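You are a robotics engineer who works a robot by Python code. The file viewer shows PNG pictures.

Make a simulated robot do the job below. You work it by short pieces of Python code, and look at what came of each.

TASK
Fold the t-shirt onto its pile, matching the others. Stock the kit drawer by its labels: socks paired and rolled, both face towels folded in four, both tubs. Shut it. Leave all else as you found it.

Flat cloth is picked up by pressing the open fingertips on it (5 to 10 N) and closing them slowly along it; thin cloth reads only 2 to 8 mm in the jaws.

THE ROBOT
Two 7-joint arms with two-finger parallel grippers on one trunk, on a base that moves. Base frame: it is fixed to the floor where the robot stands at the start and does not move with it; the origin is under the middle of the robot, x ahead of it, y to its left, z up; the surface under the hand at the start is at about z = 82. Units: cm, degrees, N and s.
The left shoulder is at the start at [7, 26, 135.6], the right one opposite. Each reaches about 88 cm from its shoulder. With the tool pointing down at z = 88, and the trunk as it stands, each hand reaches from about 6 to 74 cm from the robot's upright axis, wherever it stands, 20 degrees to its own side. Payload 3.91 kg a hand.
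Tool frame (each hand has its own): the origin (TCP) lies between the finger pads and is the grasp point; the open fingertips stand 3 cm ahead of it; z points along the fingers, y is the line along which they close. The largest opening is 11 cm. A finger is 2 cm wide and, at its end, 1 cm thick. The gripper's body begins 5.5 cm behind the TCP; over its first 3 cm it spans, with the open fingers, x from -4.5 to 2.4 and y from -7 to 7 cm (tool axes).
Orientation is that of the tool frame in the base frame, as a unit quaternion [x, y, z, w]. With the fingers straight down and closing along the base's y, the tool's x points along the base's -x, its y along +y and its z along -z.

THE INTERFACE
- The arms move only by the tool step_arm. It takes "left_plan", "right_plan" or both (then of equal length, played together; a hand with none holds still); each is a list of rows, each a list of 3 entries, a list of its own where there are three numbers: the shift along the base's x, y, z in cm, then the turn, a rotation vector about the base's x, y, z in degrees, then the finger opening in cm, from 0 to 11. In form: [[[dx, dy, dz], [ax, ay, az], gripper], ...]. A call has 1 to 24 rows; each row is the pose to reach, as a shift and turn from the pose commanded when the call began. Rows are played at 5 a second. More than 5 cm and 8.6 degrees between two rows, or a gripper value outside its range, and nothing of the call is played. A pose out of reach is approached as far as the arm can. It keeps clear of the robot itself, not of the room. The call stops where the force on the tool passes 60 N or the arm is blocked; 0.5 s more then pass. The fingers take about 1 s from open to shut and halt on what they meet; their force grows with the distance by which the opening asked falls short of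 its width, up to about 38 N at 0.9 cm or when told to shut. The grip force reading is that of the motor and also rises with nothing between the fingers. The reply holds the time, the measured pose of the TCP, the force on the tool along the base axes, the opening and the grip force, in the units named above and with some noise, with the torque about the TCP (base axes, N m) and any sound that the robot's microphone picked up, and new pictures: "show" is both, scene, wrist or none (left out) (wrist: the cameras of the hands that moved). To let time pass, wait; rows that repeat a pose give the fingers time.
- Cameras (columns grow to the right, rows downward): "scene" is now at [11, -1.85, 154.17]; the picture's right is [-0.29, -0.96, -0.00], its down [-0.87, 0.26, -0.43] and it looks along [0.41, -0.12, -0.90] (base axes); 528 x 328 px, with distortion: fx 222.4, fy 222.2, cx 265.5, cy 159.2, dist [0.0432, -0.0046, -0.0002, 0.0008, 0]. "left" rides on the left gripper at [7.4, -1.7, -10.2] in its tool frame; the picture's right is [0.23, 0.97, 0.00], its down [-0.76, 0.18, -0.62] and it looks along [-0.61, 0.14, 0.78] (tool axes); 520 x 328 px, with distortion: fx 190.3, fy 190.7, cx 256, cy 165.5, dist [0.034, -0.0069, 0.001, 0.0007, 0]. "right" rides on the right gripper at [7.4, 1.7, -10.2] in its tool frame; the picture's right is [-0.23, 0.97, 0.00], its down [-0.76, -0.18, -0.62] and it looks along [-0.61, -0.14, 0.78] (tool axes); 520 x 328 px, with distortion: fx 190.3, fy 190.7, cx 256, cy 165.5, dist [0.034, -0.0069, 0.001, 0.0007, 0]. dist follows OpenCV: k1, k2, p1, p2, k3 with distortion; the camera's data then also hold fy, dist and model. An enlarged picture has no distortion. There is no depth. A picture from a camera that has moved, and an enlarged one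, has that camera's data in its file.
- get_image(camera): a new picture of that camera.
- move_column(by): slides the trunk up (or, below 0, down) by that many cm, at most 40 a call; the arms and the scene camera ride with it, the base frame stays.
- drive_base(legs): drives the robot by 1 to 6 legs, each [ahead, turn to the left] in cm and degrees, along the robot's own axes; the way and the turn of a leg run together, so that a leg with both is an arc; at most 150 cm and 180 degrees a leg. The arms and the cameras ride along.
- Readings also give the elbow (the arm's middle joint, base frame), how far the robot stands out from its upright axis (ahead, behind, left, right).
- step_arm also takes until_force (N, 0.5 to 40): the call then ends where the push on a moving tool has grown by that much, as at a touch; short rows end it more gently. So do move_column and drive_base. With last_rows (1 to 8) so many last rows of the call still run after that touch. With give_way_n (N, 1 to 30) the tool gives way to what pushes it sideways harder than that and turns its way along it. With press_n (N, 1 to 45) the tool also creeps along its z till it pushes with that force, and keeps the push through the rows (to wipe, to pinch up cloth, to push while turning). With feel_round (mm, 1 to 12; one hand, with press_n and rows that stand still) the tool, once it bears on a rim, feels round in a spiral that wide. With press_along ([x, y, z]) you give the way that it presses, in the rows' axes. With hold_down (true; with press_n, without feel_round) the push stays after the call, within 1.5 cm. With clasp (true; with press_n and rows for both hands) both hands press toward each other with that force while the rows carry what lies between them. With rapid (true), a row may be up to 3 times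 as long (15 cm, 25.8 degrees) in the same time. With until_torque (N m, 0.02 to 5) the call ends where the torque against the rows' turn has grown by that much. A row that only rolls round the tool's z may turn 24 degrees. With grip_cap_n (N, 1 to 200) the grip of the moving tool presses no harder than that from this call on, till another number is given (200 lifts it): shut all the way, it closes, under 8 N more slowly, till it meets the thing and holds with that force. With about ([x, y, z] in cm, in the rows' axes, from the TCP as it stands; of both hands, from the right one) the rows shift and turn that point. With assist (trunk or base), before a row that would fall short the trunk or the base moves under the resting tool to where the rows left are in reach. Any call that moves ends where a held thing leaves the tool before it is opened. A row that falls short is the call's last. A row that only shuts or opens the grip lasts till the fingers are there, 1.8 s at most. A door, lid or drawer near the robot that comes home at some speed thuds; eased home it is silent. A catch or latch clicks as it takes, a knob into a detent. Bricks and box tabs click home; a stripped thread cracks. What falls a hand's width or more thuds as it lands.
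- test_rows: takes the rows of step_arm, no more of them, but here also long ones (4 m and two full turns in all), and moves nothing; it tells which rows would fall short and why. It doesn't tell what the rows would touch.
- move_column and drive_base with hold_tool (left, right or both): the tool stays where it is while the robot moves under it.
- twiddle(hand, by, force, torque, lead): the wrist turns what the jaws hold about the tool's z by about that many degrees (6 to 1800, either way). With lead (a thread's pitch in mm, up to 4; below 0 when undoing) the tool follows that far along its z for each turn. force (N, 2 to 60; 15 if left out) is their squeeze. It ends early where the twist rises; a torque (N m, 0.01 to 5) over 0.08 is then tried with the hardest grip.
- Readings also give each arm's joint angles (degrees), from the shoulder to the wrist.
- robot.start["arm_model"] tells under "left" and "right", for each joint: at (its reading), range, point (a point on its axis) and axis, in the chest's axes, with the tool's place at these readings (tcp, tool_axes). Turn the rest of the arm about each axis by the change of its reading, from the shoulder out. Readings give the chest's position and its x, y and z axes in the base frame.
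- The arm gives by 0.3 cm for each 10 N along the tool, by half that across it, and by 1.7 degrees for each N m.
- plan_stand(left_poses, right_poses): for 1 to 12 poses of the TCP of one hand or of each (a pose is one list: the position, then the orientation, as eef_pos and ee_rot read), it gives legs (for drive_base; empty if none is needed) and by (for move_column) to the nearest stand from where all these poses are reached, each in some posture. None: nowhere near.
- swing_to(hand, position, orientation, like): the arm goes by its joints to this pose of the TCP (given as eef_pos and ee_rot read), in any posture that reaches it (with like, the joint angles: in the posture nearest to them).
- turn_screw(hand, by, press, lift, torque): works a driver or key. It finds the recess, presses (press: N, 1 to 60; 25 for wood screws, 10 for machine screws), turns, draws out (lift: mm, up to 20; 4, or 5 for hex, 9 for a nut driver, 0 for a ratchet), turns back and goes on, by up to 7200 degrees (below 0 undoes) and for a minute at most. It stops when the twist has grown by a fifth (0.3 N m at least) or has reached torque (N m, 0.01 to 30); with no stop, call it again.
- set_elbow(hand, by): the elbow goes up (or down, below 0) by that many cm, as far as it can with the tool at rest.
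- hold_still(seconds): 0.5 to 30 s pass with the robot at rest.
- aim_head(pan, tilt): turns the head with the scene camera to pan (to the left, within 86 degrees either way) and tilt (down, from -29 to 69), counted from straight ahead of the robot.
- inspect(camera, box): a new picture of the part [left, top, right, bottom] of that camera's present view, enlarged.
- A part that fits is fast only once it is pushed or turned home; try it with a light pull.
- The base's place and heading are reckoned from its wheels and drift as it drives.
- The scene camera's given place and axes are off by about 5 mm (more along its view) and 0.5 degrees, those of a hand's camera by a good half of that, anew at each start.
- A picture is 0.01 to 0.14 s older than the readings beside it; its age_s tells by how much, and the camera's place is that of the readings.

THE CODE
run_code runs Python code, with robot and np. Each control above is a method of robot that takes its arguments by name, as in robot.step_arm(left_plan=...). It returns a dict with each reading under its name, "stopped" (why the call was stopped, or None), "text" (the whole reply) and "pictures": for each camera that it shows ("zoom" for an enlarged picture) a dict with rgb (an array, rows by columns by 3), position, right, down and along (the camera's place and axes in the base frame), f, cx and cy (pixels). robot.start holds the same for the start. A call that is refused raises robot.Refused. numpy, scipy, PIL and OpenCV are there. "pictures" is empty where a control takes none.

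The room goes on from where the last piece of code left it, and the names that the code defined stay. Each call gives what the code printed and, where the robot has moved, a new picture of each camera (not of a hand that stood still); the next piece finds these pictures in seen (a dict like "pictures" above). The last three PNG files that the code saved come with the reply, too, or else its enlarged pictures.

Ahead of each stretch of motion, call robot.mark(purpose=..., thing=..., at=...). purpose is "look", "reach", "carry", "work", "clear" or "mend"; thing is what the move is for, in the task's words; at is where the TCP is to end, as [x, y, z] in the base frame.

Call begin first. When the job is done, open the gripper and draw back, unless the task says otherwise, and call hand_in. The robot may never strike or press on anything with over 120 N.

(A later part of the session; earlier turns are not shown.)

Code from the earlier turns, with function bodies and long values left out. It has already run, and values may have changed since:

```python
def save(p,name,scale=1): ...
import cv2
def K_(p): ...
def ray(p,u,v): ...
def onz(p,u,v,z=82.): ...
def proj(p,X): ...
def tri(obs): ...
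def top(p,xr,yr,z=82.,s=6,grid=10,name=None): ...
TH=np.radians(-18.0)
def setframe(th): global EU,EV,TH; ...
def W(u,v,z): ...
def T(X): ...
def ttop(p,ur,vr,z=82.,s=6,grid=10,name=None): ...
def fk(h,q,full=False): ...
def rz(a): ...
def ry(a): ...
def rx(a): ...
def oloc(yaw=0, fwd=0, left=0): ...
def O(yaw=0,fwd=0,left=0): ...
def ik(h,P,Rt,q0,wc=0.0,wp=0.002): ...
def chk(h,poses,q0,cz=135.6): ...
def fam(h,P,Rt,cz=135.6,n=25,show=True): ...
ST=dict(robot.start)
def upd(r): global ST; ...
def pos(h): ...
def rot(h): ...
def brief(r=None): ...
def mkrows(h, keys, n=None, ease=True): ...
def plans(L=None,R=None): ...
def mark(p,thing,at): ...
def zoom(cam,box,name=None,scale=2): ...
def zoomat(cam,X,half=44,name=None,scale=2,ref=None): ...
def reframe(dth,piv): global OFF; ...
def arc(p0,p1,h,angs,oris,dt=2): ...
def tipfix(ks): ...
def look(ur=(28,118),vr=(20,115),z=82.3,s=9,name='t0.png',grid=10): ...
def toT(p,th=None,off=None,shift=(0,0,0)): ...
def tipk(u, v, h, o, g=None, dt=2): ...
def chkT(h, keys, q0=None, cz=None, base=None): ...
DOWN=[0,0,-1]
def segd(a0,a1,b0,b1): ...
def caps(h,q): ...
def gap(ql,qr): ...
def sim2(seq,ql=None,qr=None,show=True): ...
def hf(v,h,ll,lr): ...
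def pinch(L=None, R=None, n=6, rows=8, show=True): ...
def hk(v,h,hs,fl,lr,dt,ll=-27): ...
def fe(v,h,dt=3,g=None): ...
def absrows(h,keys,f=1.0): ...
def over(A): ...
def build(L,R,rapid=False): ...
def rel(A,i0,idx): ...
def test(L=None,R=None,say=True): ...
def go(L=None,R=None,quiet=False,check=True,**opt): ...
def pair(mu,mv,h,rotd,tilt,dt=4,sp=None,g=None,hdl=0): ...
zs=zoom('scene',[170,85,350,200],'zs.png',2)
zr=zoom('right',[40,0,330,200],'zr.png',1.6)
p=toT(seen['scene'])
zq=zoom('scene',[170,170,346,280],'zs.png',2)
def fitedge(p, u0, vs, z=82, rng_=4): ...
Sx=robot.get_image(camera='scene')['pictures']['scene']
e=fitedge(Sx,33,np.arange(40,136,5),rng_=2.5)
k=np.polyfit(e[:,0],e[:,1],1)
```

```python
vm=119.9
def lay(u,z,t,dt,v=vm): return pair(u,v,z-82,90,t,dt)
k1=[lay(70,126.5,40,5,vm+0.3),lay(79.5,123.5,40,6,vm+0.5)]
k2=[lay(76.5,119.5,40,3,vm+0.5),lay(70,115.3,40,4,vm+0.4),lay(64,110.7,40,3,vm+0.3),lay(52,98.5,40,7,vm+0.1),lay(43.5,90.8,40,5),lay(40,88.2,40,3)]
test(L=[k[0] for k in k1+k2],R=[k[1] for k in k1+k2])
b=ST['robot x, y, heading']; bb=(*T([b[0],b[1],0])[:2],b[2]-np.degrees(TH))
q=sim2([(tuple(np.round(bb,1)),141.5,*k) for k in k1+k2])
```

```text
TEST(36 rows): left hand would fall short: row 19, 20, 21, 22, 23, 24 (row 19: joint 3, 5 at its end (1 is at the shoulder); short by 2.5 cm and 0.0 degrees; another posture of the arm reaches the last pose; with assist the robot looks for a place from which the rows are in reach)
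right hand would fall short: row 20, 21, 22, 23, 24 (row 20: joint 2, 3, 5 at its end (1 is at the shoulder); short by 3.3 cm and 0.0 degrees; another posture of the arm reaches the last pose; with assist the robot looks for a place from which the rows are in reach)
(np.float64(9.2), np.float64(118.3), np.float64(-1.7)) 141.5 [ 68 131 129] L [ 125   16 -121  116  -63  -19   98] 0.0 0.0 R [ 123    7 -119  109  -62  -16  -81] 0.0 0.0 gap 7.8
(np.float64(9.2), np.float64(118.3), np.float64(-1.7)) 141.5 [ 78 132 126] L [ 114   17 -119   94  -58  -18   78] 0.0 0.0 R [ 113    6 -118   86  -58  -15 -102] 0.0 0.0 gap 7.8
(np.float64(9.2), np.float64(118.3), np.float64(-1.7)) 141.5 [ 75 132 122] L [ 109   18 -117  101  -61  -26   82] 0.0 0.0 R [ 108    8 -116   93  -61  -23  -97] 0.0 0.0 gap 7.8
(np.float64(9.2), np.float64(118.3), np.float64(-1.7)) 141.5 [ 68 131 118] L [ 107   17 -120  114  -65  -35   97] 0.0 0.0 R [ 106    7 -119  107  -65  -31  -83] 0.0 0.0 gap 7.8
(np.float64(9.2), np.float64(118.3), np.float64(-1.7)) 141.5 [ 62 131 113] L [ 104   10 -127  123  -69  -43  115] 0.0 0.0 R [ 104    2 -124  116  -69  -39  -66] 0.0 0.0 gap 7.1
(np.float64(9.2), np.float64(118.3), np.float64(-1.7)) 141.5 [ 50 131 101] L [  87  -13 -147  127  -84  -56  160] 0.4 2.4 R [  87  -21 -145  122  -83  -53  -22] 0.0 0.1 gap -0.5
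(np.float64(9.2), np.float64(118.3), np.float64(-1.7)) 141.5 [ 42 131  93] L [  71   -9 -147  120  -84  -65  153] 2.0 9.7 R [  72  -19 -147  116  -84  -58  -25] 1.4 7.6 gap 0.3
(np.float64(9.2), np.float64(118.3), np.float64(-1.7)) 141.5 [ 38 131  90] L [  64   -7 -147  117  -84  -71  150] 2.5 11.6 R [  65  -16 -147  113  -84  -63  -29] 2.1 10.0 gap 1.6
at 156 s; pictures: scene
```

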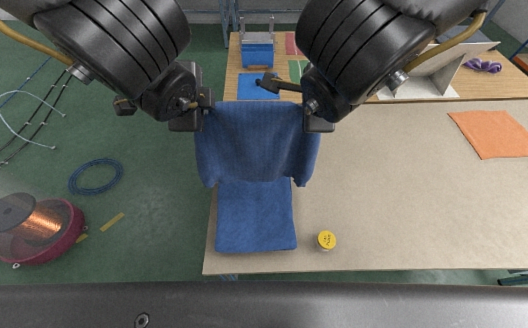

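```python
for bu in (-3,-6):
    q=sim2([((bu,118.7,-1.7),141.5,*k) for k in k1+k2]); print()
```

```text
(-3, 118.7, -1.7) 141.5 [ 68 131 129] L [ 117   14 -122   86  -55  -11   75] 0.0 0.0 R [ 116    5 -122   79  -54   -8 -105] 0.0 0.0 gap 7.8
(-3, 118.7, -1.7) 141.5 [ 78 132 126] L [ 105    7 -119   54  -51   -4   54] 0.0 0.0 R [ 103   -5 -122   41  -50    3 -127] 0.0 0.0 gap 7.8
(-3, 118.7, -1.7) 141.5 [ 75 132 122] L [ 101   12 -112   65  -54  -15   55] 0.0 0.0 R [ 101    1 -115   55  -52  -10 -124] 0.0 0.0 gap 7.8
(-3, 118.7, -1.7) 141.5 [ 68 131 118] L [  98   18 -109   84  -58  -28   65] 0.0 0.0 R [  98    8 -111   76  -56  -24 -114] 0.0 0.0 gap 7.8
(-3, 118.7, -1.7) 141.5 [ 62 131 113] L [  94   20 -110   96  -61  -38   75] 0.0 0.0 R [  94   10 -111   90  -60  -35 -105] 0.0 0.0 gap 7.8
(-3, 118.7, -1.7) 141.5 [ 50 131 101] L [  79   17 -116  108  -66  -59   91] 0.0 0.0 R [  79   10 -116  103  -65  -56  -90] 0.0 0.0 gap 7.8
(-3, 118.7, -1.7) 141.5 [ 42 131  93] L [  56   21 -105  109  -67  -78   82] 0.0 0.0 R [  61   12 -110  104  -70  -74  -91] 0.0 0.0 gap 7.9
(-3, 118.7, -1.7) 141.5 [ 38 131  90] L [  54   21 -110  109  -58  -83   78] 0.0 0.0 R [  54   14 -109  104  -62  -81 -100] 0.0 0.0 gap 7.8

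(-6, 118.7, -1.7) 141.5 [ 68 131 129] L [ 115   12 -124   78  -53   -7   70] 0.0 0.0 R [ 114    2 -123   70  -52   -4 -110] 0.0 0.0 gap 7.8
(-6, 118.7, -1.7) 141.5 [ 78 132 126] L [ 102    1 -122   37  -49    4   48] 0.0 0.0 R [ 100  -14 -146   22  -39   25 -118] 0.0 0.1 gap 7.9
(-6, 118.7, -1.7) 141.5 [ 75 132 122] L [  99    8 -113   53  -51  -10   49] 0.0 0.0 R [ 101   -6 -127   42  -46    2 -123] 0.0 0.0 gap 7.8
(-6, 118.7, -1.7) 141.5 [ 68 131 118] L [  96   16 -109   75  -55  -25   59] 0.0 0.0 R [  99    4 -117   67  -51  -18 -117] 0.0 0.0 gap 7.8
(-6, 118.7, -1.7) 141.5 [ 62 131 113] L [  92   19 -108   89  -58  -36   67] 0.0 0.0 R [  94    9 -113   82  -55  -31 -111] 0.0 0.0 gap 7.8
(-6, 118.7, -1.7) 141.5 [ 50 131 101] L [  76   20 -110  103  -60  -58   78] 0.0 0.0 R [  79   11 -114   98  -59  -54 -100] 0.0 0.0 gap 7.8
(-6, 118.7, -1.7) 141.5 [ 42 131  93] L [  63   21 -112  106  -54  -72   75] 0.0 0.0 R [  65   12 -114  101  -57  -69 -101] 0.0 0.0 gap 7.8
(-6, 118.7, -1.7) 141.5 [ 38 131  90] L [  60   20 -116  106  -47  -77   72] 0.0 0.0 R [  60   13 -115  102  -52  -75 -105] 0.0 0.0 gap 7.8
at 156 s; pictures: none, as the robot has not moved
```

```python
r=upd(robot.drive_base(legs=[[-13,0]],hold_tool='both')); brief()
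test(L=[k[0] for k in k1+k2],R=[k[1] for k in k1+k2])
r=go(L=[k[0] for k in k1],R=[k[1] for k in k1],quiet=True)
r=go(L=[k[0] for k in k2[:3]],R=[k[1] for k in k2[:3]])
zs=zoom('scene',[170,90,346,260],'zs.png',2)
```

```text
t=159.6 stopped=None
 left T[ 56.62 129.9  130.4 ] F[ 0.5 -1.1  0.3] open 0.62 gf 29.2 q[ 126   15 -121  112  -62  -16   94] el[ 35. 151. 162.]
 right T[ 56.06 107.56 130.34] F[ 0.2  0.5 -0.7] open 0.92 gf 29.7 q[ 124    9 -118  108  -64  -14  -84] el[ 34.  88. 162.]
 base T[ -3.7 118.5] hd -1.9 chest z 141.6
TEST(36 rows): every row is in reach
t=165.5 stopped=None
 left T[ 62.06 131.29 112.99] F[ 0.7 -1.1  0.6] open 0.62 gf 28.1 q[ 100   16 -122   96  -53  -33   79] el[ 41. 151. 146.]
 right T[ 62.06 109.04 112.98] F[ 0.2  0.4 -0.5] open 0.92 gf 29.0 q[ 100    6 -123   89  -51  -29 -100] el[ 40.  90. 147.]
 base T[ -3.7 118.5] hd -1.9 chest z 141.5
 left joints allow a turn about the tool's z of: [260.0, -110.0]
 right joints allow a turn about the tool's z of: [360.0, -80.0]
at 166 s; pictures: scene, right, left, zs.png
```

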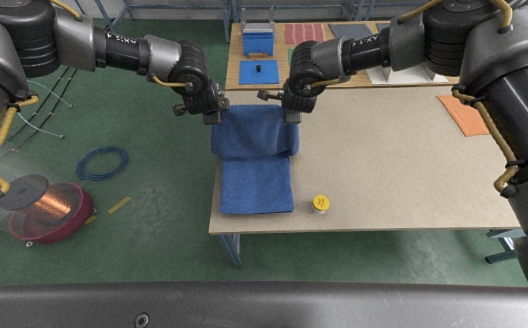

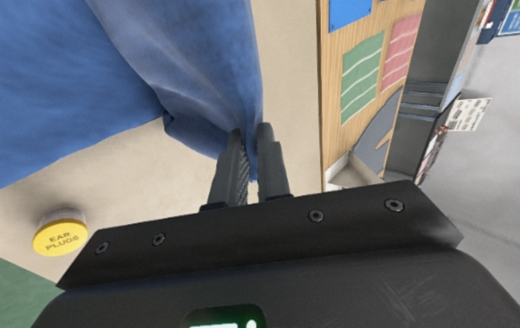

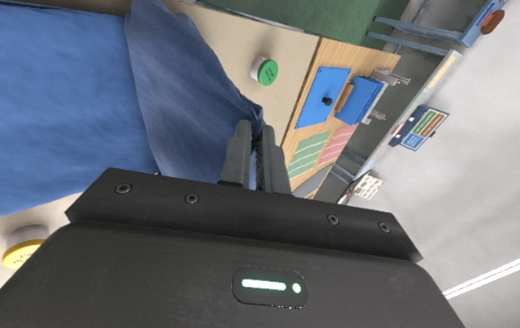

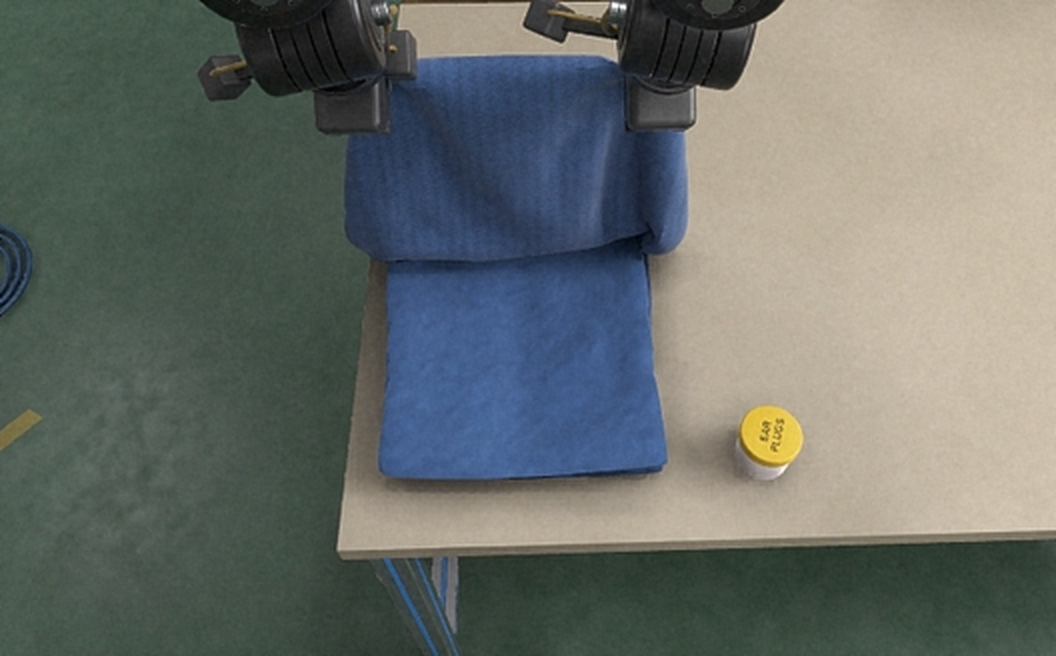

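```python
r=go(L=[k[0] for k in k2[3:]],R=[k[1] for k in k2[3:]])
zs=zoom('scene',[180,110,340,240],'zs.png',2)
ttop(zs,[30,90],[95,145],z=86,s=12,grid=5,name='t0.png')
```

```text
t=170.3 stopped=None
 left T[ 38.13 130.94  90.54] F[ 1.8 -1.2  2.6] open 0.64 gf 29.2 q[  62   12 -123  106  -74  -77  107] el[ 36. 148. 122.]
 right T[ 38.08 108.79  90.44] F[0.7 0.  1.1] open 0.92 gf 29.4 q[  64    2 -126  101  -73  -72  -71] el[ 36.  92. 123.]
 base T[ -3.7 118.5] hd -1.9 chest z 141.6
 left joints allow a turn about the tool's z of: [300.0, -280.0]
 right joints allow a turn about the tool's z of: [360.0, -120.0]
at 170 s; pictures: scene, right, left, zs.png, t0.png
```

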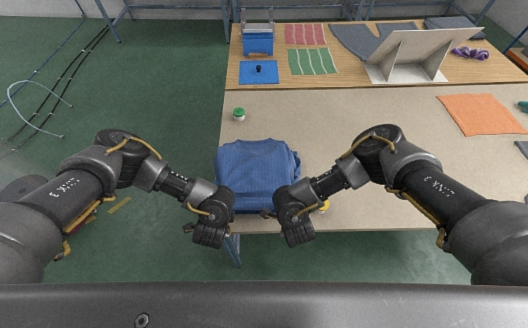

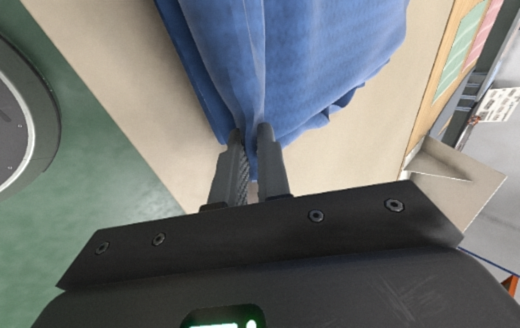

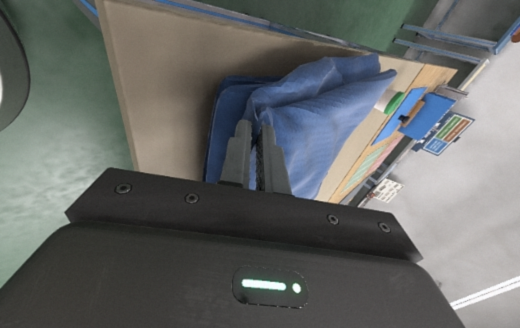

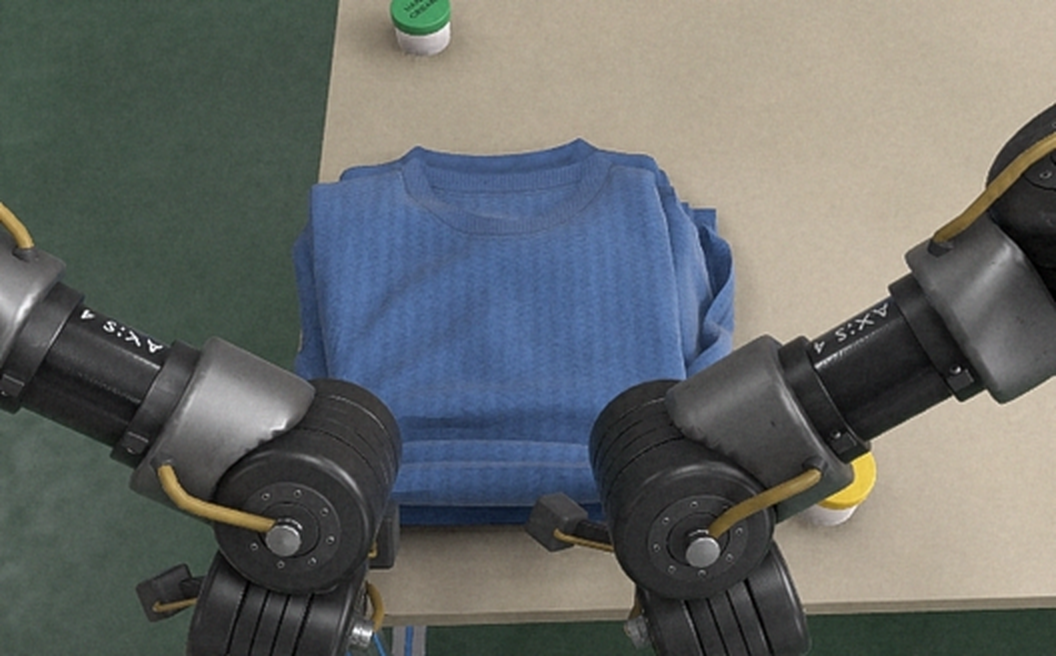

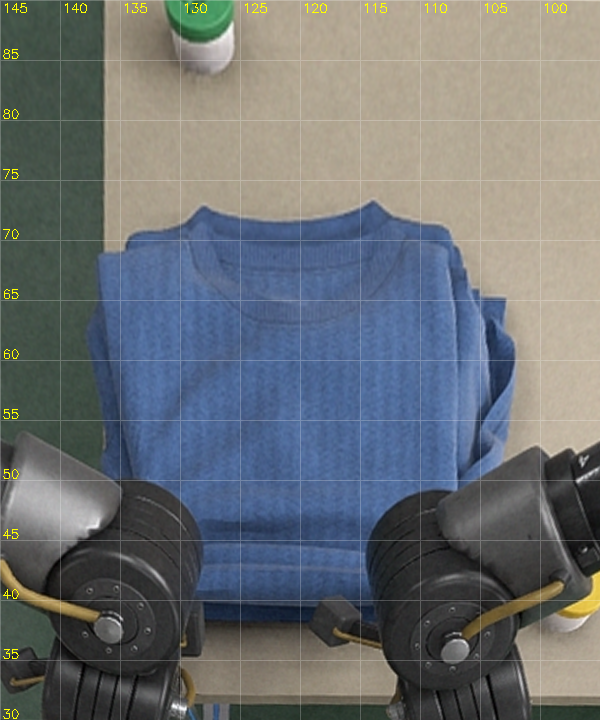

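```python
mark('clear','t-shirt',W(36,140,100))
def lay2(u,z,t,dt,g,sp=None,v=vm): return pair(u,v,z-82,90,t,dt,sp=sp,g=g)
ks=[lay2(39.2,88.2,40,2,0),lay2(39.0,88.6,40,4,3.0),lay2(36.5,91.8,38,3,3.5),lay2(40,99,25,4,5,sp=36),lay2(47,100,10,5,8,sp=56)]
r=go(L=[k[0] for k in ks],R=[k[1] for k in ks])
zs=zoom('scene',[190,125,330,225],'zs.png',2)
ttop(zs,[30,85],[95,145],z=86,s=12,grid=5,name='t0.png')
```

```text
Traceback (most recent call last):
  File "code48", line 5, in <module>
    r=go(L=[k[0] for k in ks],R=[k[1] for k in ks])
  File "code38", line 30, in go
    if 'every row is in reach' not in t: raise RuntimeError(t)
                                         ^^^^^^^^^^^^^^^^^^^^^
RuntimeError: left hand would fall short: row 18 (row 18: joint 6 at its end (1 is at the shoulder); short by 1.9 cm and 2.0 degrees; another posture of the arm reaches the last pose; with assist the robot looks for a place from which the rows are in reach)
at 170 s; pictures: scene
```

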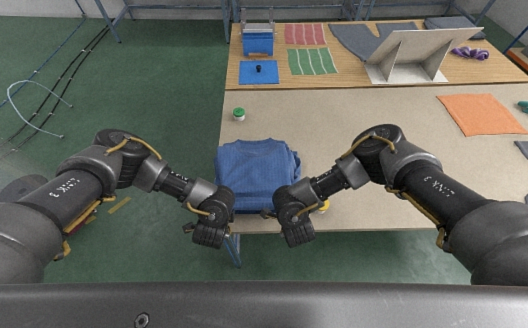

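```python
ks=[lay2(39.2,88.2,40,2,0),lay2(39.0,88.6,40,4,3.0),lay2(36.5,91.8,38,3,3.5),lay2(41,98,34,4,5,sp=36),lay2(50,98,28,5,8,sp=54)]
r=go(L=[k[0] for k in ks],R=[k[1] for k in ks])
zs=zoom('scene',[190,125,330,225],'zs.png',2)
ttop(zs,[30,85],[95,145],z=86,s=12,grid=5,name='t0.png')
```

```text
t=178.1 stopped=None
 left T[ 48.46 147.   100.65] F[ 0.6 -0.6  1.1] open 7.96 gf 0.1 q[  9  -8  20 113 -25 -94 -85] el[ 13. 140. 105.]
 right T[ 48.52  92.86 100.78] F[ 0.  -0.2  0. ] open 7.99 gf 0.2 q[  87   34 -124  110  -45  -39 -114] el[ 34.  72. 138.]
 base T[ -3.7 118.5] hd -1.9 chest z 141.5
 left joints allow a turn about the tool's z of: [40.0, -310.0]
 right joints allow a turn about the tool's z of: [300.0, -60.0]
at 178 s; pictures: scene, right, left, zs.png, t0.png
```

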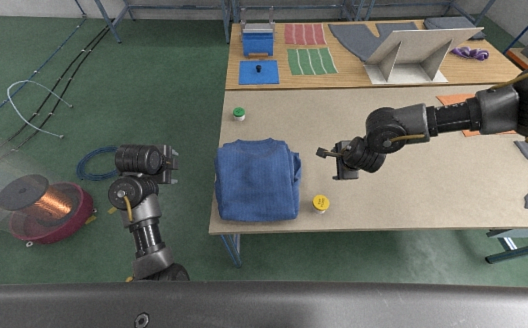

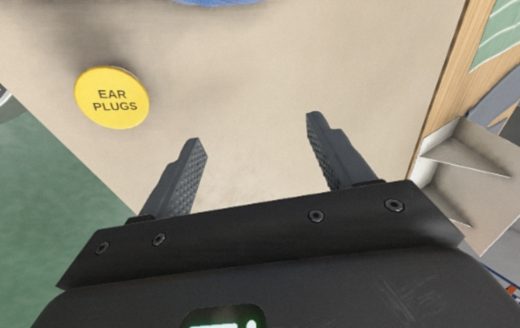

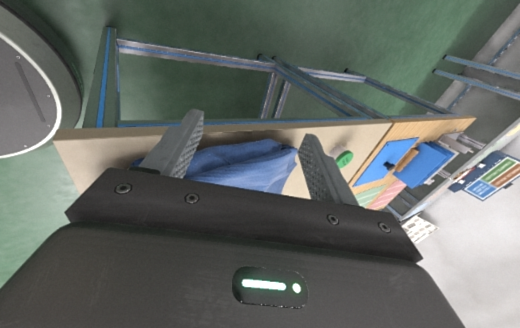

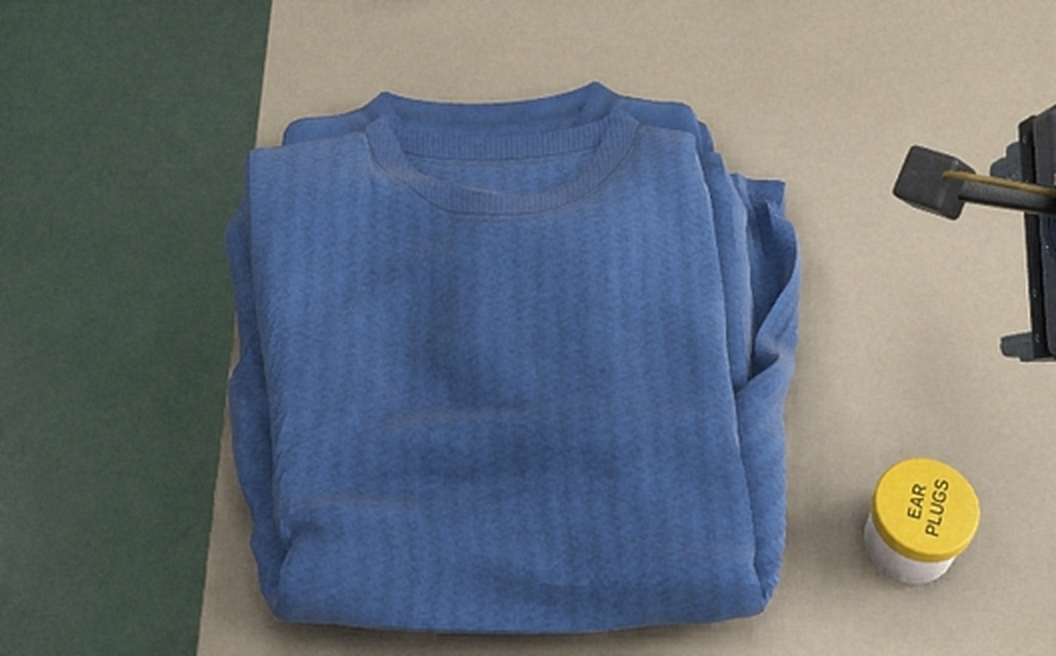

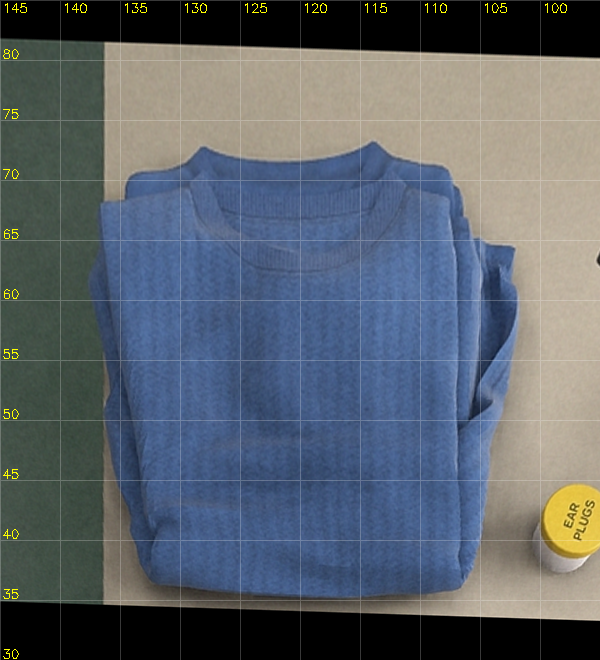

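```python
mark('mend','t-shirt',W(58,100,86))
Lk=[tipk(54,148,14,O(0,18,-20),8,dt=10),tipk(57,146,9,O(90,0,-50),8,dt=11)]
Rk=[tipk(54,92,14,O(270,14,25),8,dt=10),tipk(57,94,9,O(270,0,50),8,dt=11)]
print(test(L=Lk,R=Rk,say=False))
for bu in (-3.7,8):
  for cz in (141.5,125):
    print(bu,cz)
    sim2([((bu,118.5,-1.9),cz,*k) for k in [(Lk[0],Rk[0]),(Lk[1],Rk[1]),(tipk(57,139,2,O(90,0,-60)),tipk(57,100,1.5,O(270,0,60))),(tipk(57,131,4,O(90,0,-70)),tipk(57,110,4,O(270,0,70)))]])
```

```text
left hand would fall short: row 13, 14, 15, 16, 17, 18, 19, 20, 21, 22 (row 13: the arm would meet the robot's body; short by 0.4 cm and 7.0 degrees; another posture of the arm reaches the last pose; with assist the robot looks for a place from which the rows are in reach)
-3.7 141.5
(-3.7, 118.5, -1.9) 141.5 [ 53 149  99] L [  25  -11   32   94   16 -103  -38] 0.0 0.0 R [  79   42 -113   87  -32    2 -136] 0.0 0.0 gap 39.5
(-3.7, 118.5, -1.9) 141.5 [ 57 148  93] L [  50    5   52   31   35 -101   23] 0.0 0.0 R [  66   24 -119   35  -15   60 -137] 0.0 0.0 gap 40.0
(-3.7, 118.5, -1.9) 141.5 [ 57 142  86] L [ 47   8  69  11   0 -83  48] 1.4 3.8 R [  51   12 -114   11    0   68 -130] 2.1 5.5 gap 40.0
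(-3.7, 118.5, -1.9) 141.5 [ 57 134  87] L [ 46   3  77  11   0 -84  48] 1.4 3.8 R [  50    5 -106   11    0   68 -130] 2.0 5.2 gap 30.3
-3.7 125
(-3.7, 118.5, -1.9) 125 [ 53 149  99] L [  32  -12   30  111    0 -115  -19] 2.5 10.0 R [  97   48 -108  100  -48    7 -125] 0.0 0.0 gap 39.4
(-3.7, 118.5, -1.9) 125 [ 57 148  93] L [  55    0   56   50    1 -115   62] 6.6 2.0 R [  84   39 -110   67  -35   47 -138] 0.0 0.0 gap 40.0
(-3.7, 118.5, -1.9) 125 [ 57 142  86] L [  50   -9   66   55    0 -115   58] 2.4 1.5 R [  70   31 -106   55  -23   53 -137] 0.0 0.0 gap 39.9
(-3.7, 118.5, -1.9) 125 [ 57 134  87] L [  52  -17   73   57    0 -115   59] 2.4 1.9 R [  66   26  -99   58  -16   50 -131] 0.0 0.0 gap 30.2
8 141.5
(8, 118.5, -1.9) 141.5 [ 53 149  99] L [  11  -14   31  116   22 -112  -46] 0.0 0.0 R [  75   54 -114  111  -30  -13 -135] 0.0 0.0 gap 39.0
(8, 118.5, -1.9) 141.5 [ 57 148  93] L [  32  -11   63   75    0 -115   46] 2.7 5.8 R [  64   44 -111   75  -20   35 -144] 0.0 0.0 gap 39.6
(8, 118.5, -1.9) 141.5 [ 57 142  86] L [  33  -10   72   57    1 -111   40] 0.0 0.0 R [  51   31 -110   52   -7   49 -143] 0.0 0.0 gap 39.8
(8, 118.5, -1.9) 141.5 [ 57 134  87] L [  35  -17   76   56    5 -113   37] 0.0 0.0 R [  48   24 -106   53   -1   49 -138] 0.0 0.0 gap 30.8
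8 125
(8, 118.5, -1.9) 125 [ 53 149  99] L [  19  -23   37  136   -5 -115  -26] 4.0 17.4 R [  98   60 -109  126  -49   -5 -116] 0.0 0.0 gap 36.9
(8, 118.5, -1.9) 125 [ 57 148  93] L [  31  -23   52  108    4 -115   55] 7.4 28.2 R [  81   56 -105   98  -34   30 -134] 0.0 0.0 gap 37.1
(8, 118.5, -1.9) 125 [ 57 142  86] L [  33  -23   57   90   12 -115   46] 6.7 17.3 R [  66   48 -103   88  -21   34 -138] 0.0 0.0 gap 34.5
(8, 118.5, -1.9) 125 [ 57 134  87] L [  38  -23   58   73   24 -115   38] 9.8 10.2 R [  60   41  -97   90  -14   31 -132] 0.0 0.0 gap 25.3
at 178 s; pictures: scene
```

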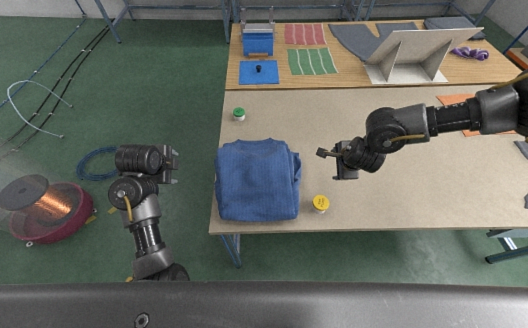

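```python
Sx=robot.get_image(camera='scene')['pictures']['scene']; Lw=robot.get_image(camera='left')['pictures']['left']
print('foot scene',T(onz(Sx,239,266,0)),'foot wrist',T(onz(Lw,110,28,0)))
print('base rim',[np.round(T(onz(Lw,*uv,20)),1) for uv in [(82,105),(70,60),(30,22)]])
zoom('left',[0,0,260,164],'zl.png',2)
print('green lid',T(onz(Sx,239,111,86.8)),'yellow',T(onz(Sx,321.5,202,86.8)))
```

```text
foot scene [ 36.52 134.63   0.  ] foot wrist [ 37.07 135.47   0.  ]
base rim [array([ 24.6, 112.5,  20. ]), array([ 25.5, 127.9,  20. ]), array([ 19.6, 136.8,  20. ])]
green lid [ 89.66 128.21  86.8 ] yellow [41.41 96.89 86.8 ]
at 178 s; pictures: zl.png
```

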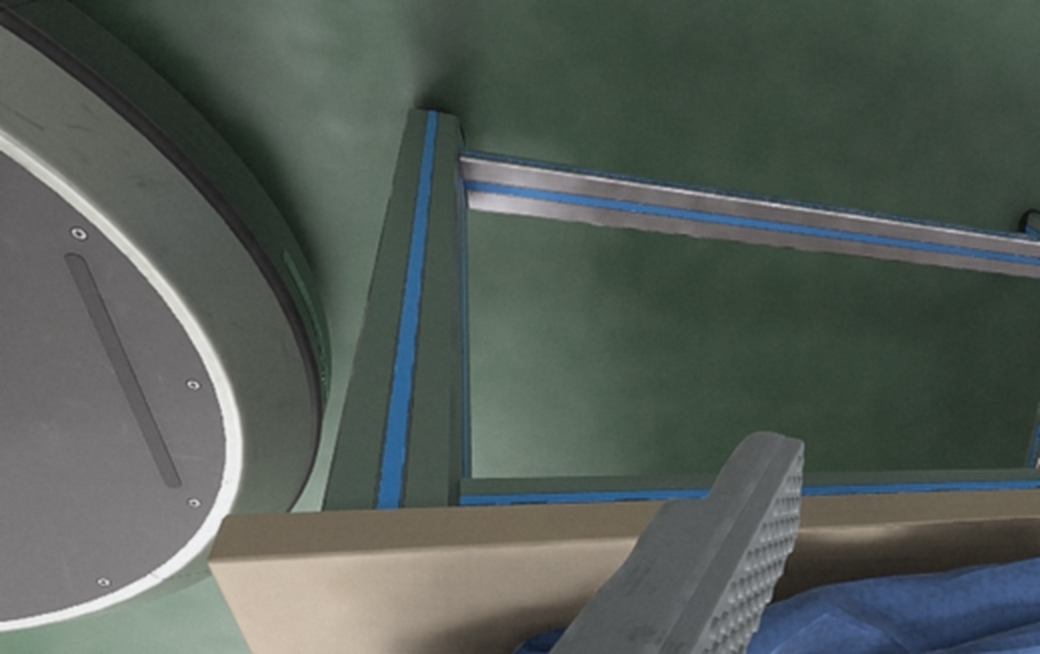

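```python
def baseT():
    b=ST['robot x, y, heading']; return (*T([b[0],b[1],0])[:2],b[2]-np.degrees(TH))
def solve(h,k,q0,base=None,cz=None):
    base=base or baseT(); cz=cz or ST['chest position'][2]; B=W(base[0],base[1],0); hd=base[2]+np.degrees(TH)
    return ik(h,rz(-hd).apply(k[0]-B)-[0,0,cz],rz(-hd)*k[1],q0,wp=0.004)
def jpath(h,qa,qb,base=None,cz=None):
    base=base or baseT(); cz=cz or ST['chest position'][2]; B=W(base[0],base[1],cz); Rb=rz(base[2]+np.degrees(TH))
    for s in np.linspace(0,1,9):
        P,Rt,pts,_=fk(h,np.array(qa)+(np.array(qb)-qa)*s,True); print(np.round(T(Rb.apply(P)+B)),np.round(rz(base[2]).apply(Rt[:,2]),2),np.round(T(Rb.apply(pts[3])+B)))
kL=tipk(57,146,14,O(90,0,-45))
bb=(5.5,118.2,-1.9)
qb,e,ea=solve('left',kL,[66,44,-111,75,-20,35,-140],bb); print(qb,e,ea)
jpath('left',np.array(ST['left_joint angles']),qb,bb)
```

```text
[  72.1    53.18 -111.67   81.63  -27.65   32.47 -143.12] 0.0006632514183281331 0.004224038073942559
[ 58. 147. 101.] [ 0.46 -0.   -0.89] [ 22. 140. 105.]
[ 68. 140. 109.] [ 0.74 -0.09 -0.67] [ 28. 144. 106.]
[ 72. 131. 115.] [ 0.85 -0.27 -0.46] [ 32. 148. 109.]
[ 72. 124. 118.] [ 0.81 -0.49 -0.34] [ 36. 152. 112.]
[ 70. 120. 115.] [ 0.67 -0.66 -0.34] [ 39. 156. 116.]
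[ 68. 121. 110.] [ 0.49 -0.76 -0.42] [ 40. 160. 120.]
[ 65. 127. 104.] [ 0.31 -0.78 -0.55] [ 41. 164. 125.]
[ 62. 137. 100.] [ 0.14 -0.74 -0.65] [ 40. 168. 129.]
[ 57. 148.  98.] [ 0.   -0.71 -0.71] [ 38. 172. 133.]
at 178 s; pictures: none, as the robot has not moved
```

```python
r=upd(robot.drive_base(legs=[[9,0]]))
qb,e,ea=solve('left',kL,qb)
r=upd(robot.swing_to(hand='left',position=kL[0].tolist(),orientation=kL[1].as_quat().tolist(),like=qb.tolist()))
r=go(L=[tipk(57,143,9,O(90,0,-55),9,dt=8)],R=[tipk(57,93,13,O(270,12,30),9,dt=5),tipk(58,96,8,O(270,0,55),9,dt=5)])
zl=zoom('left',[60,0,460,250],'zl.png',2); zr=zoom('right',[60,0,460,250],'zr.png',2)
```

```text
t=186.5 stopped=None
 left T[ 56.96 145.44  92.73] F[ 0.8 -0.6  1.1] open 8.96 gf 0.0 q[  60   46 -106   67  -20   44 -146] el[ 38. 168. 127.]
 right T[58.05 93.55 91.7 ] F[ 0.2 -0.1  0.4] open 9.10 gf 0.1 q[  63   36 -114   60  -12   46 -139] el[ 39.  71. 126.]
 base T[  5.  118.2] hd -2.1 chest z 141.6
 left joints allow a turn about the tool's z of: [50.0, -360.0]
 right joints allow a turn about the tool's z of: [360.0, -60.0]
at 187 s; pictures: scene, right, left, zl.png, zr.png
```

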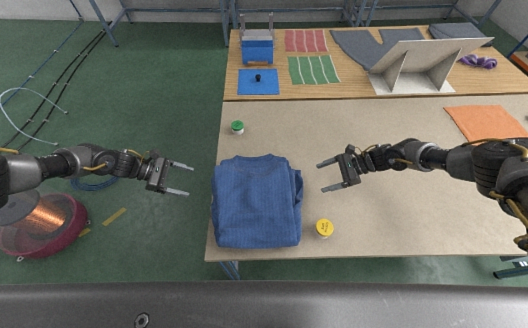

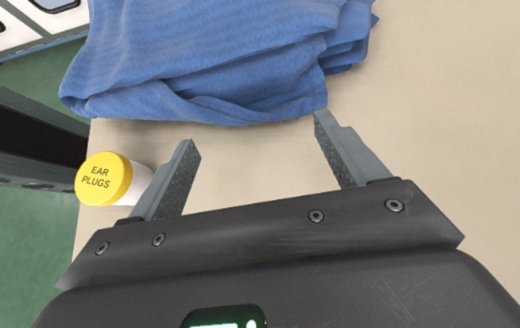

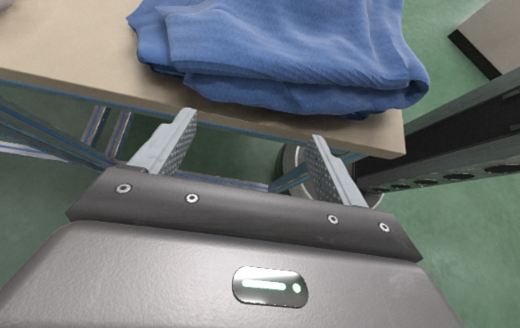

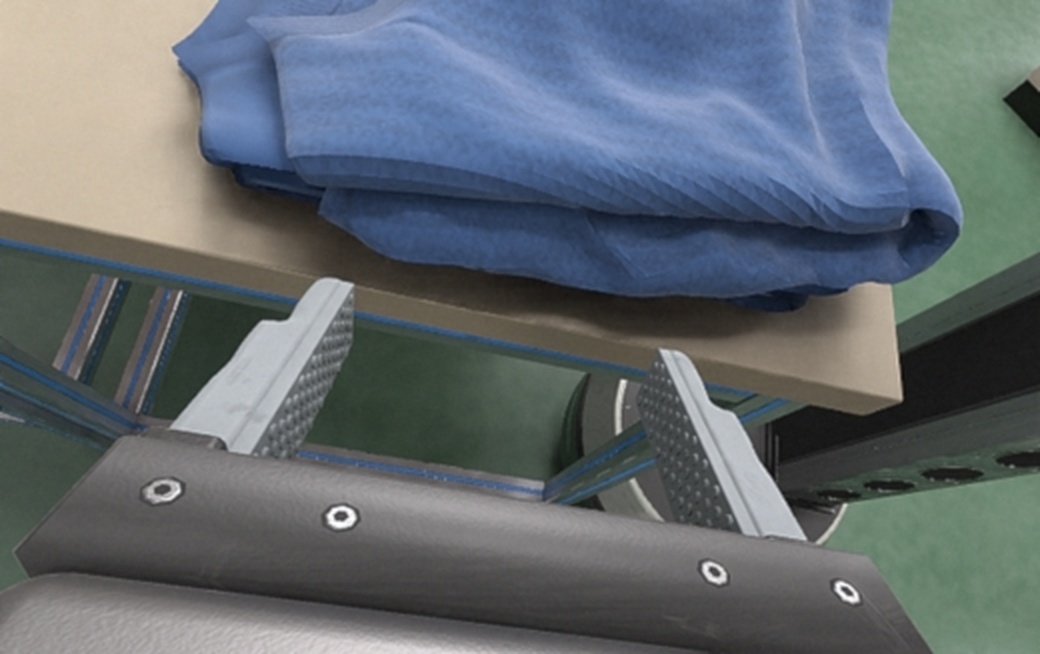

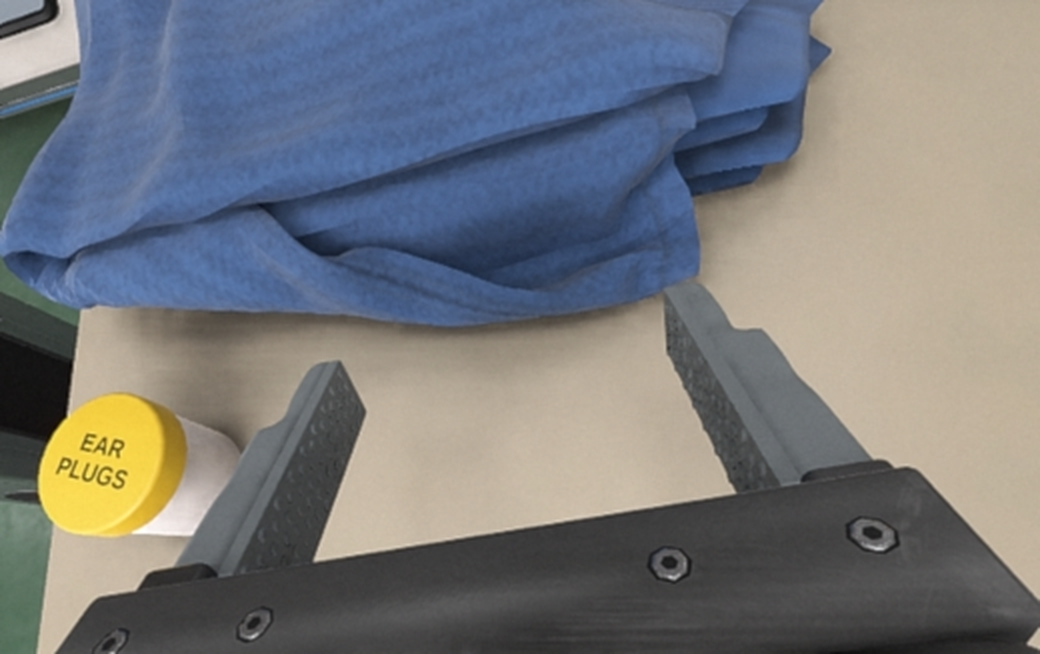

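```python
zs=zoom('scene',[190,140,330,260])
for a,b in [((698,275),(None))]: pass
oL,oR=O(90,0,-50),O(270,0,50)
go(L=[tipk(57,135,9.5,oL,9,dt=3),tipk(57,129.5,7.5,oL,9,dt=3)],R=[tipk(57,106,9.5,oR,9,dt=3),tipk(57,112.5,7.5,oR,9,dt=3)],quiet=True)
go(L=[(None,None,None,9)],R=[(None,None,None,9)],press_n=3,press_along=DOWN,check=False)
pl,pr=pos('left'),pos('right')
r=go(L=[(None,None,None,1),(pl+2.9*EU-0.6*EV,None,None,7)],R=[(None,None,None,1),(pr+2.9*EU,None,None,7)],press_n=3,press_along=DOWN,check=False)
zs=zoom('scene',[190,135,330,265],'zs.png',2)
ttop(zs,[30,85],[95,145],z=86,s=12,grid=5,name='t0.png')
```

```text
t=190.8 stopped=None
 left T[ 57.   131.78  91.14] F[ 0.7 -0.6  1.4] open 8.96 gf 0.1 q[  59   35 -104   74  -20   24 -139] el[ 41. 162. 124.]
 right T[ 56.97 110.23  90.55] F[ 0.2 -0.2  0.4] open 9.01 gf 0.0 q[  62   23 -112   69  -15   23 -132] el[ 42.  79. 124.]
 base T[  5.  118.2] hd -2.1 chest z 141.6
 left_mean force: [0.75, -0.68, 1.31]
 right_mean force: [0.42, -0.26, 0.33]
 left joints allow a turn about the tool's z of: [60.0, -350.0]
 right joints allow a turn about the tool's z of: [360.0, -60.0]
t=193.0 stopped=None
 left T[ 59.9  131.19  90.89] F[ 0.9 -0.8  1.2] open 8.96 gf 0.1 q[  60   31 -104   66  -22   29 -139] el[ 42. 160. 124.]
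 right T[ 59.8  110.19  89.86] F[-0.1 -0.3  0.6] open 9.01 gf 0.1 q[  62   19 -112   59  -15   29 -132] el[ 43.  81. 124.]
 base T[  5.  118.2] hd -2.1 chest z 141.6
 left joints allow a turn about the tool's z of: [60.0, -360.0]
 right joints allow a turn about the tool's z of: [360.0, -70.0]
at 193 s; pictures: scene, right, left, zs.png, t0.png
```

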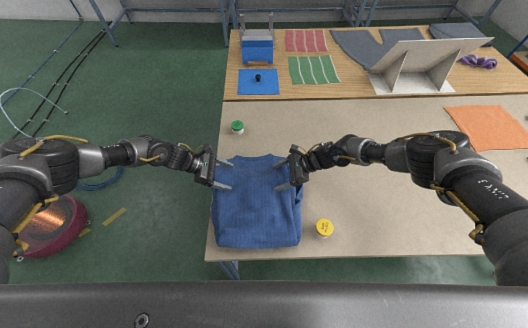

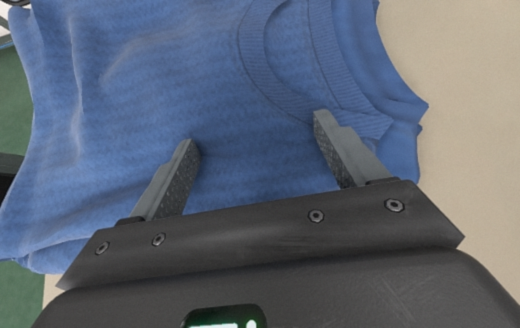

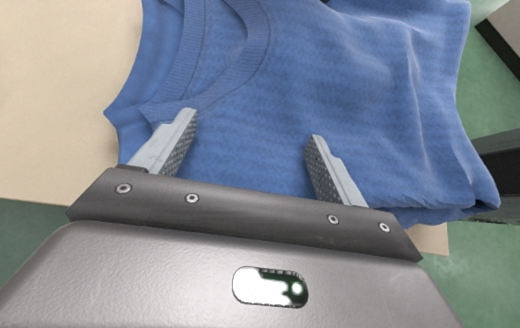

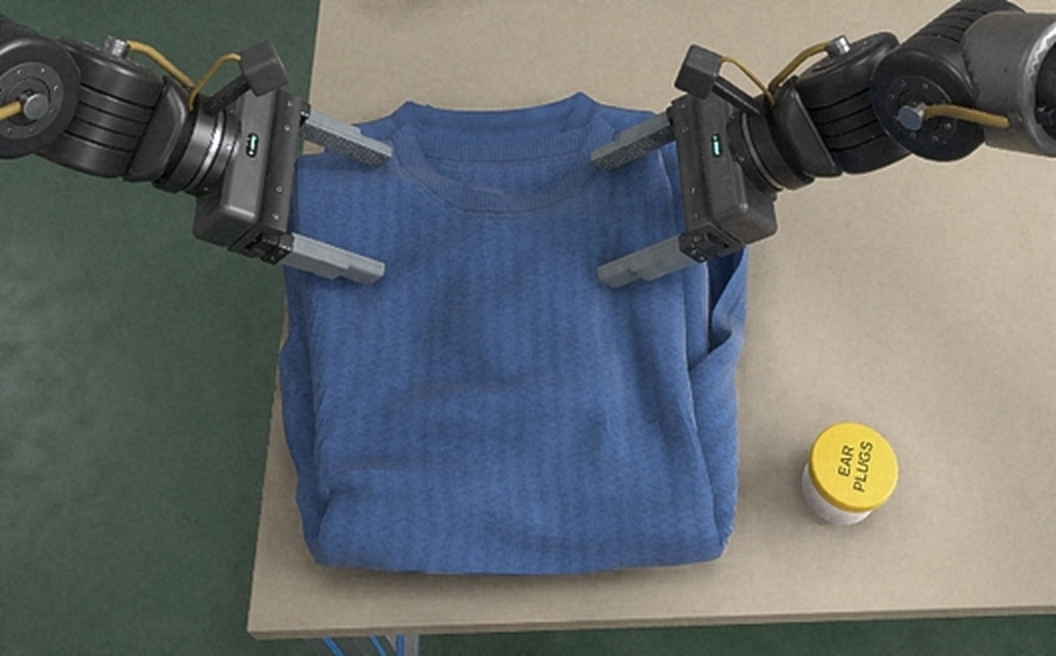

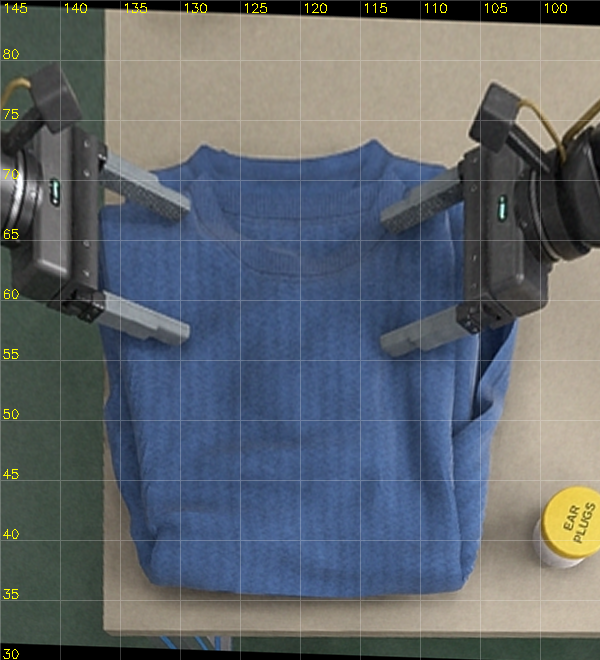

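```python
go(L=[tipk(59,128.9,5.4,oL,9,dt=5)],R=[tipk(59,112.5,5.4,oR,9,dt=5)],until_force=2.5)
go(L=[(None,None,None,6)],R=[(None,None,None,6)],press_n=4.5,press_along=DOWN,check=False)
```

```text
STOPPED stopped in row 5 (left hand): the force on the tool changed by as much as was asked; the commanded pose now lies on the row's line, as far along as the tool got
t=194.8 stopped=stopped in row 5 (left hand): the force on the tool changed by as much as was asked; the commanded pose now lies on the row's line, as far along as the tool got
 left T[ 59.14 131.16  89.54] F[ 0.6 -0.3  2. ] open 8.95 gf 0.0 q[  59   31 -105   65  -20   28 -140] el[ 42. 160. 123.]
 right T[ 59.17 110.2   89.38] F[ 0.5 -0.5  0.8] open 9.01 gf 0.1 q[  62   19 -112   60  -15   29 -132] el[ 42.  81. 123.]
 base T[  5.  118.2] hd -2.1 chest z 141.6
 left joints allow a turn about the tool's z of: [60.0, -360.0]
 right joints allow a turn about the tool's z of: [360.0, -60.0]
 stopped in row 5 (left hand): the force on the tool changed by as much as was asked; the commanded pose now lies on the row's line, as far along as the tool got
t=196.2 stopped=None
 left T[ 59.13 131.16  89.46] F[ 1.2 -0.2  3.6] open 8.95 gf 0.1 q[  59   30 -105   65  -20   28 -140] el[ 42. 160. 123.]
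 right T[ 59.18 110.22  89.21] F[ 0.7 -1.1  4.8] open 9.01 gf 0.1 q[  61   19 -112   59  -15   29 -132] el[ 42.  81. 123.]
 base T[  5.  118.2] hd -2.1 chest z 141.6
 left_mean force: [0.89, -0.29, 3.01]
 right_mean force: [0.73, -0.49, 2.67]
 left joints allow a turn about the tool's z of: [60.0, -360.0]
 right joints allow a turn about the tool's z of: [360.0, -60.0]
at 196 s; pictures: scene, right, left
```

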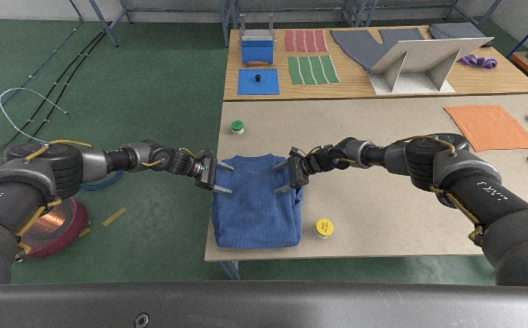

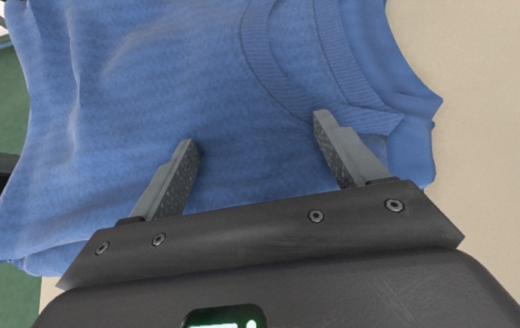

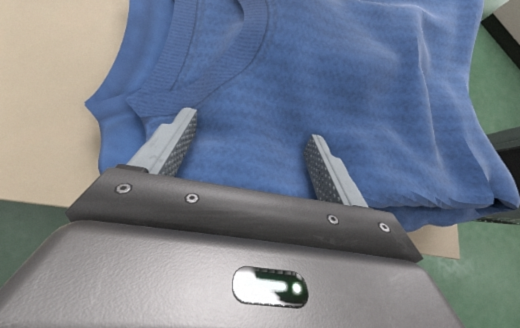

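```python
pl,pr=pos('left'),pos('right')
r=go(L=[(None,None,None,1),(pl+2.8*EU-0.5*EV,None,None,7)],R=[(None,None,None,1),(pr+2.8*EU,None,None,7)],press_n=4,press_along=DOWN,check=False)
zs=zoom('scene',[190,135,330,265],'zs.png',2)
ttop(zs,[30,85],[95,145],z=86,s=12,grid=5,name='t0.png')
```

```text
t=198.2 stopped=None
 left T[ 61.75 130.67  89.34] F[-1.8  1.   2.9] open 8.99 gf 1.6 q[  60   26 -106   56  -21   34 -140] el[ 43. 157. 123.]
 right T[ 61.75 110.26  89.18] F[-2.3  0.9  3.9] open 9.04 gf 0.9 q[  62   15 -113   49  -16   35 -132] el[ 43.  84. 123.]
 base T[  5.  118.2] hd -2.1 chest z 141.6
 left joints allow a turn about the tool's z of: [60.0, -360.0]
 right joints allow a turn about the tool's z of: [360.0, -70.0]
at 198 s; pictures: scene, right, left, zs.png, t0.png
```

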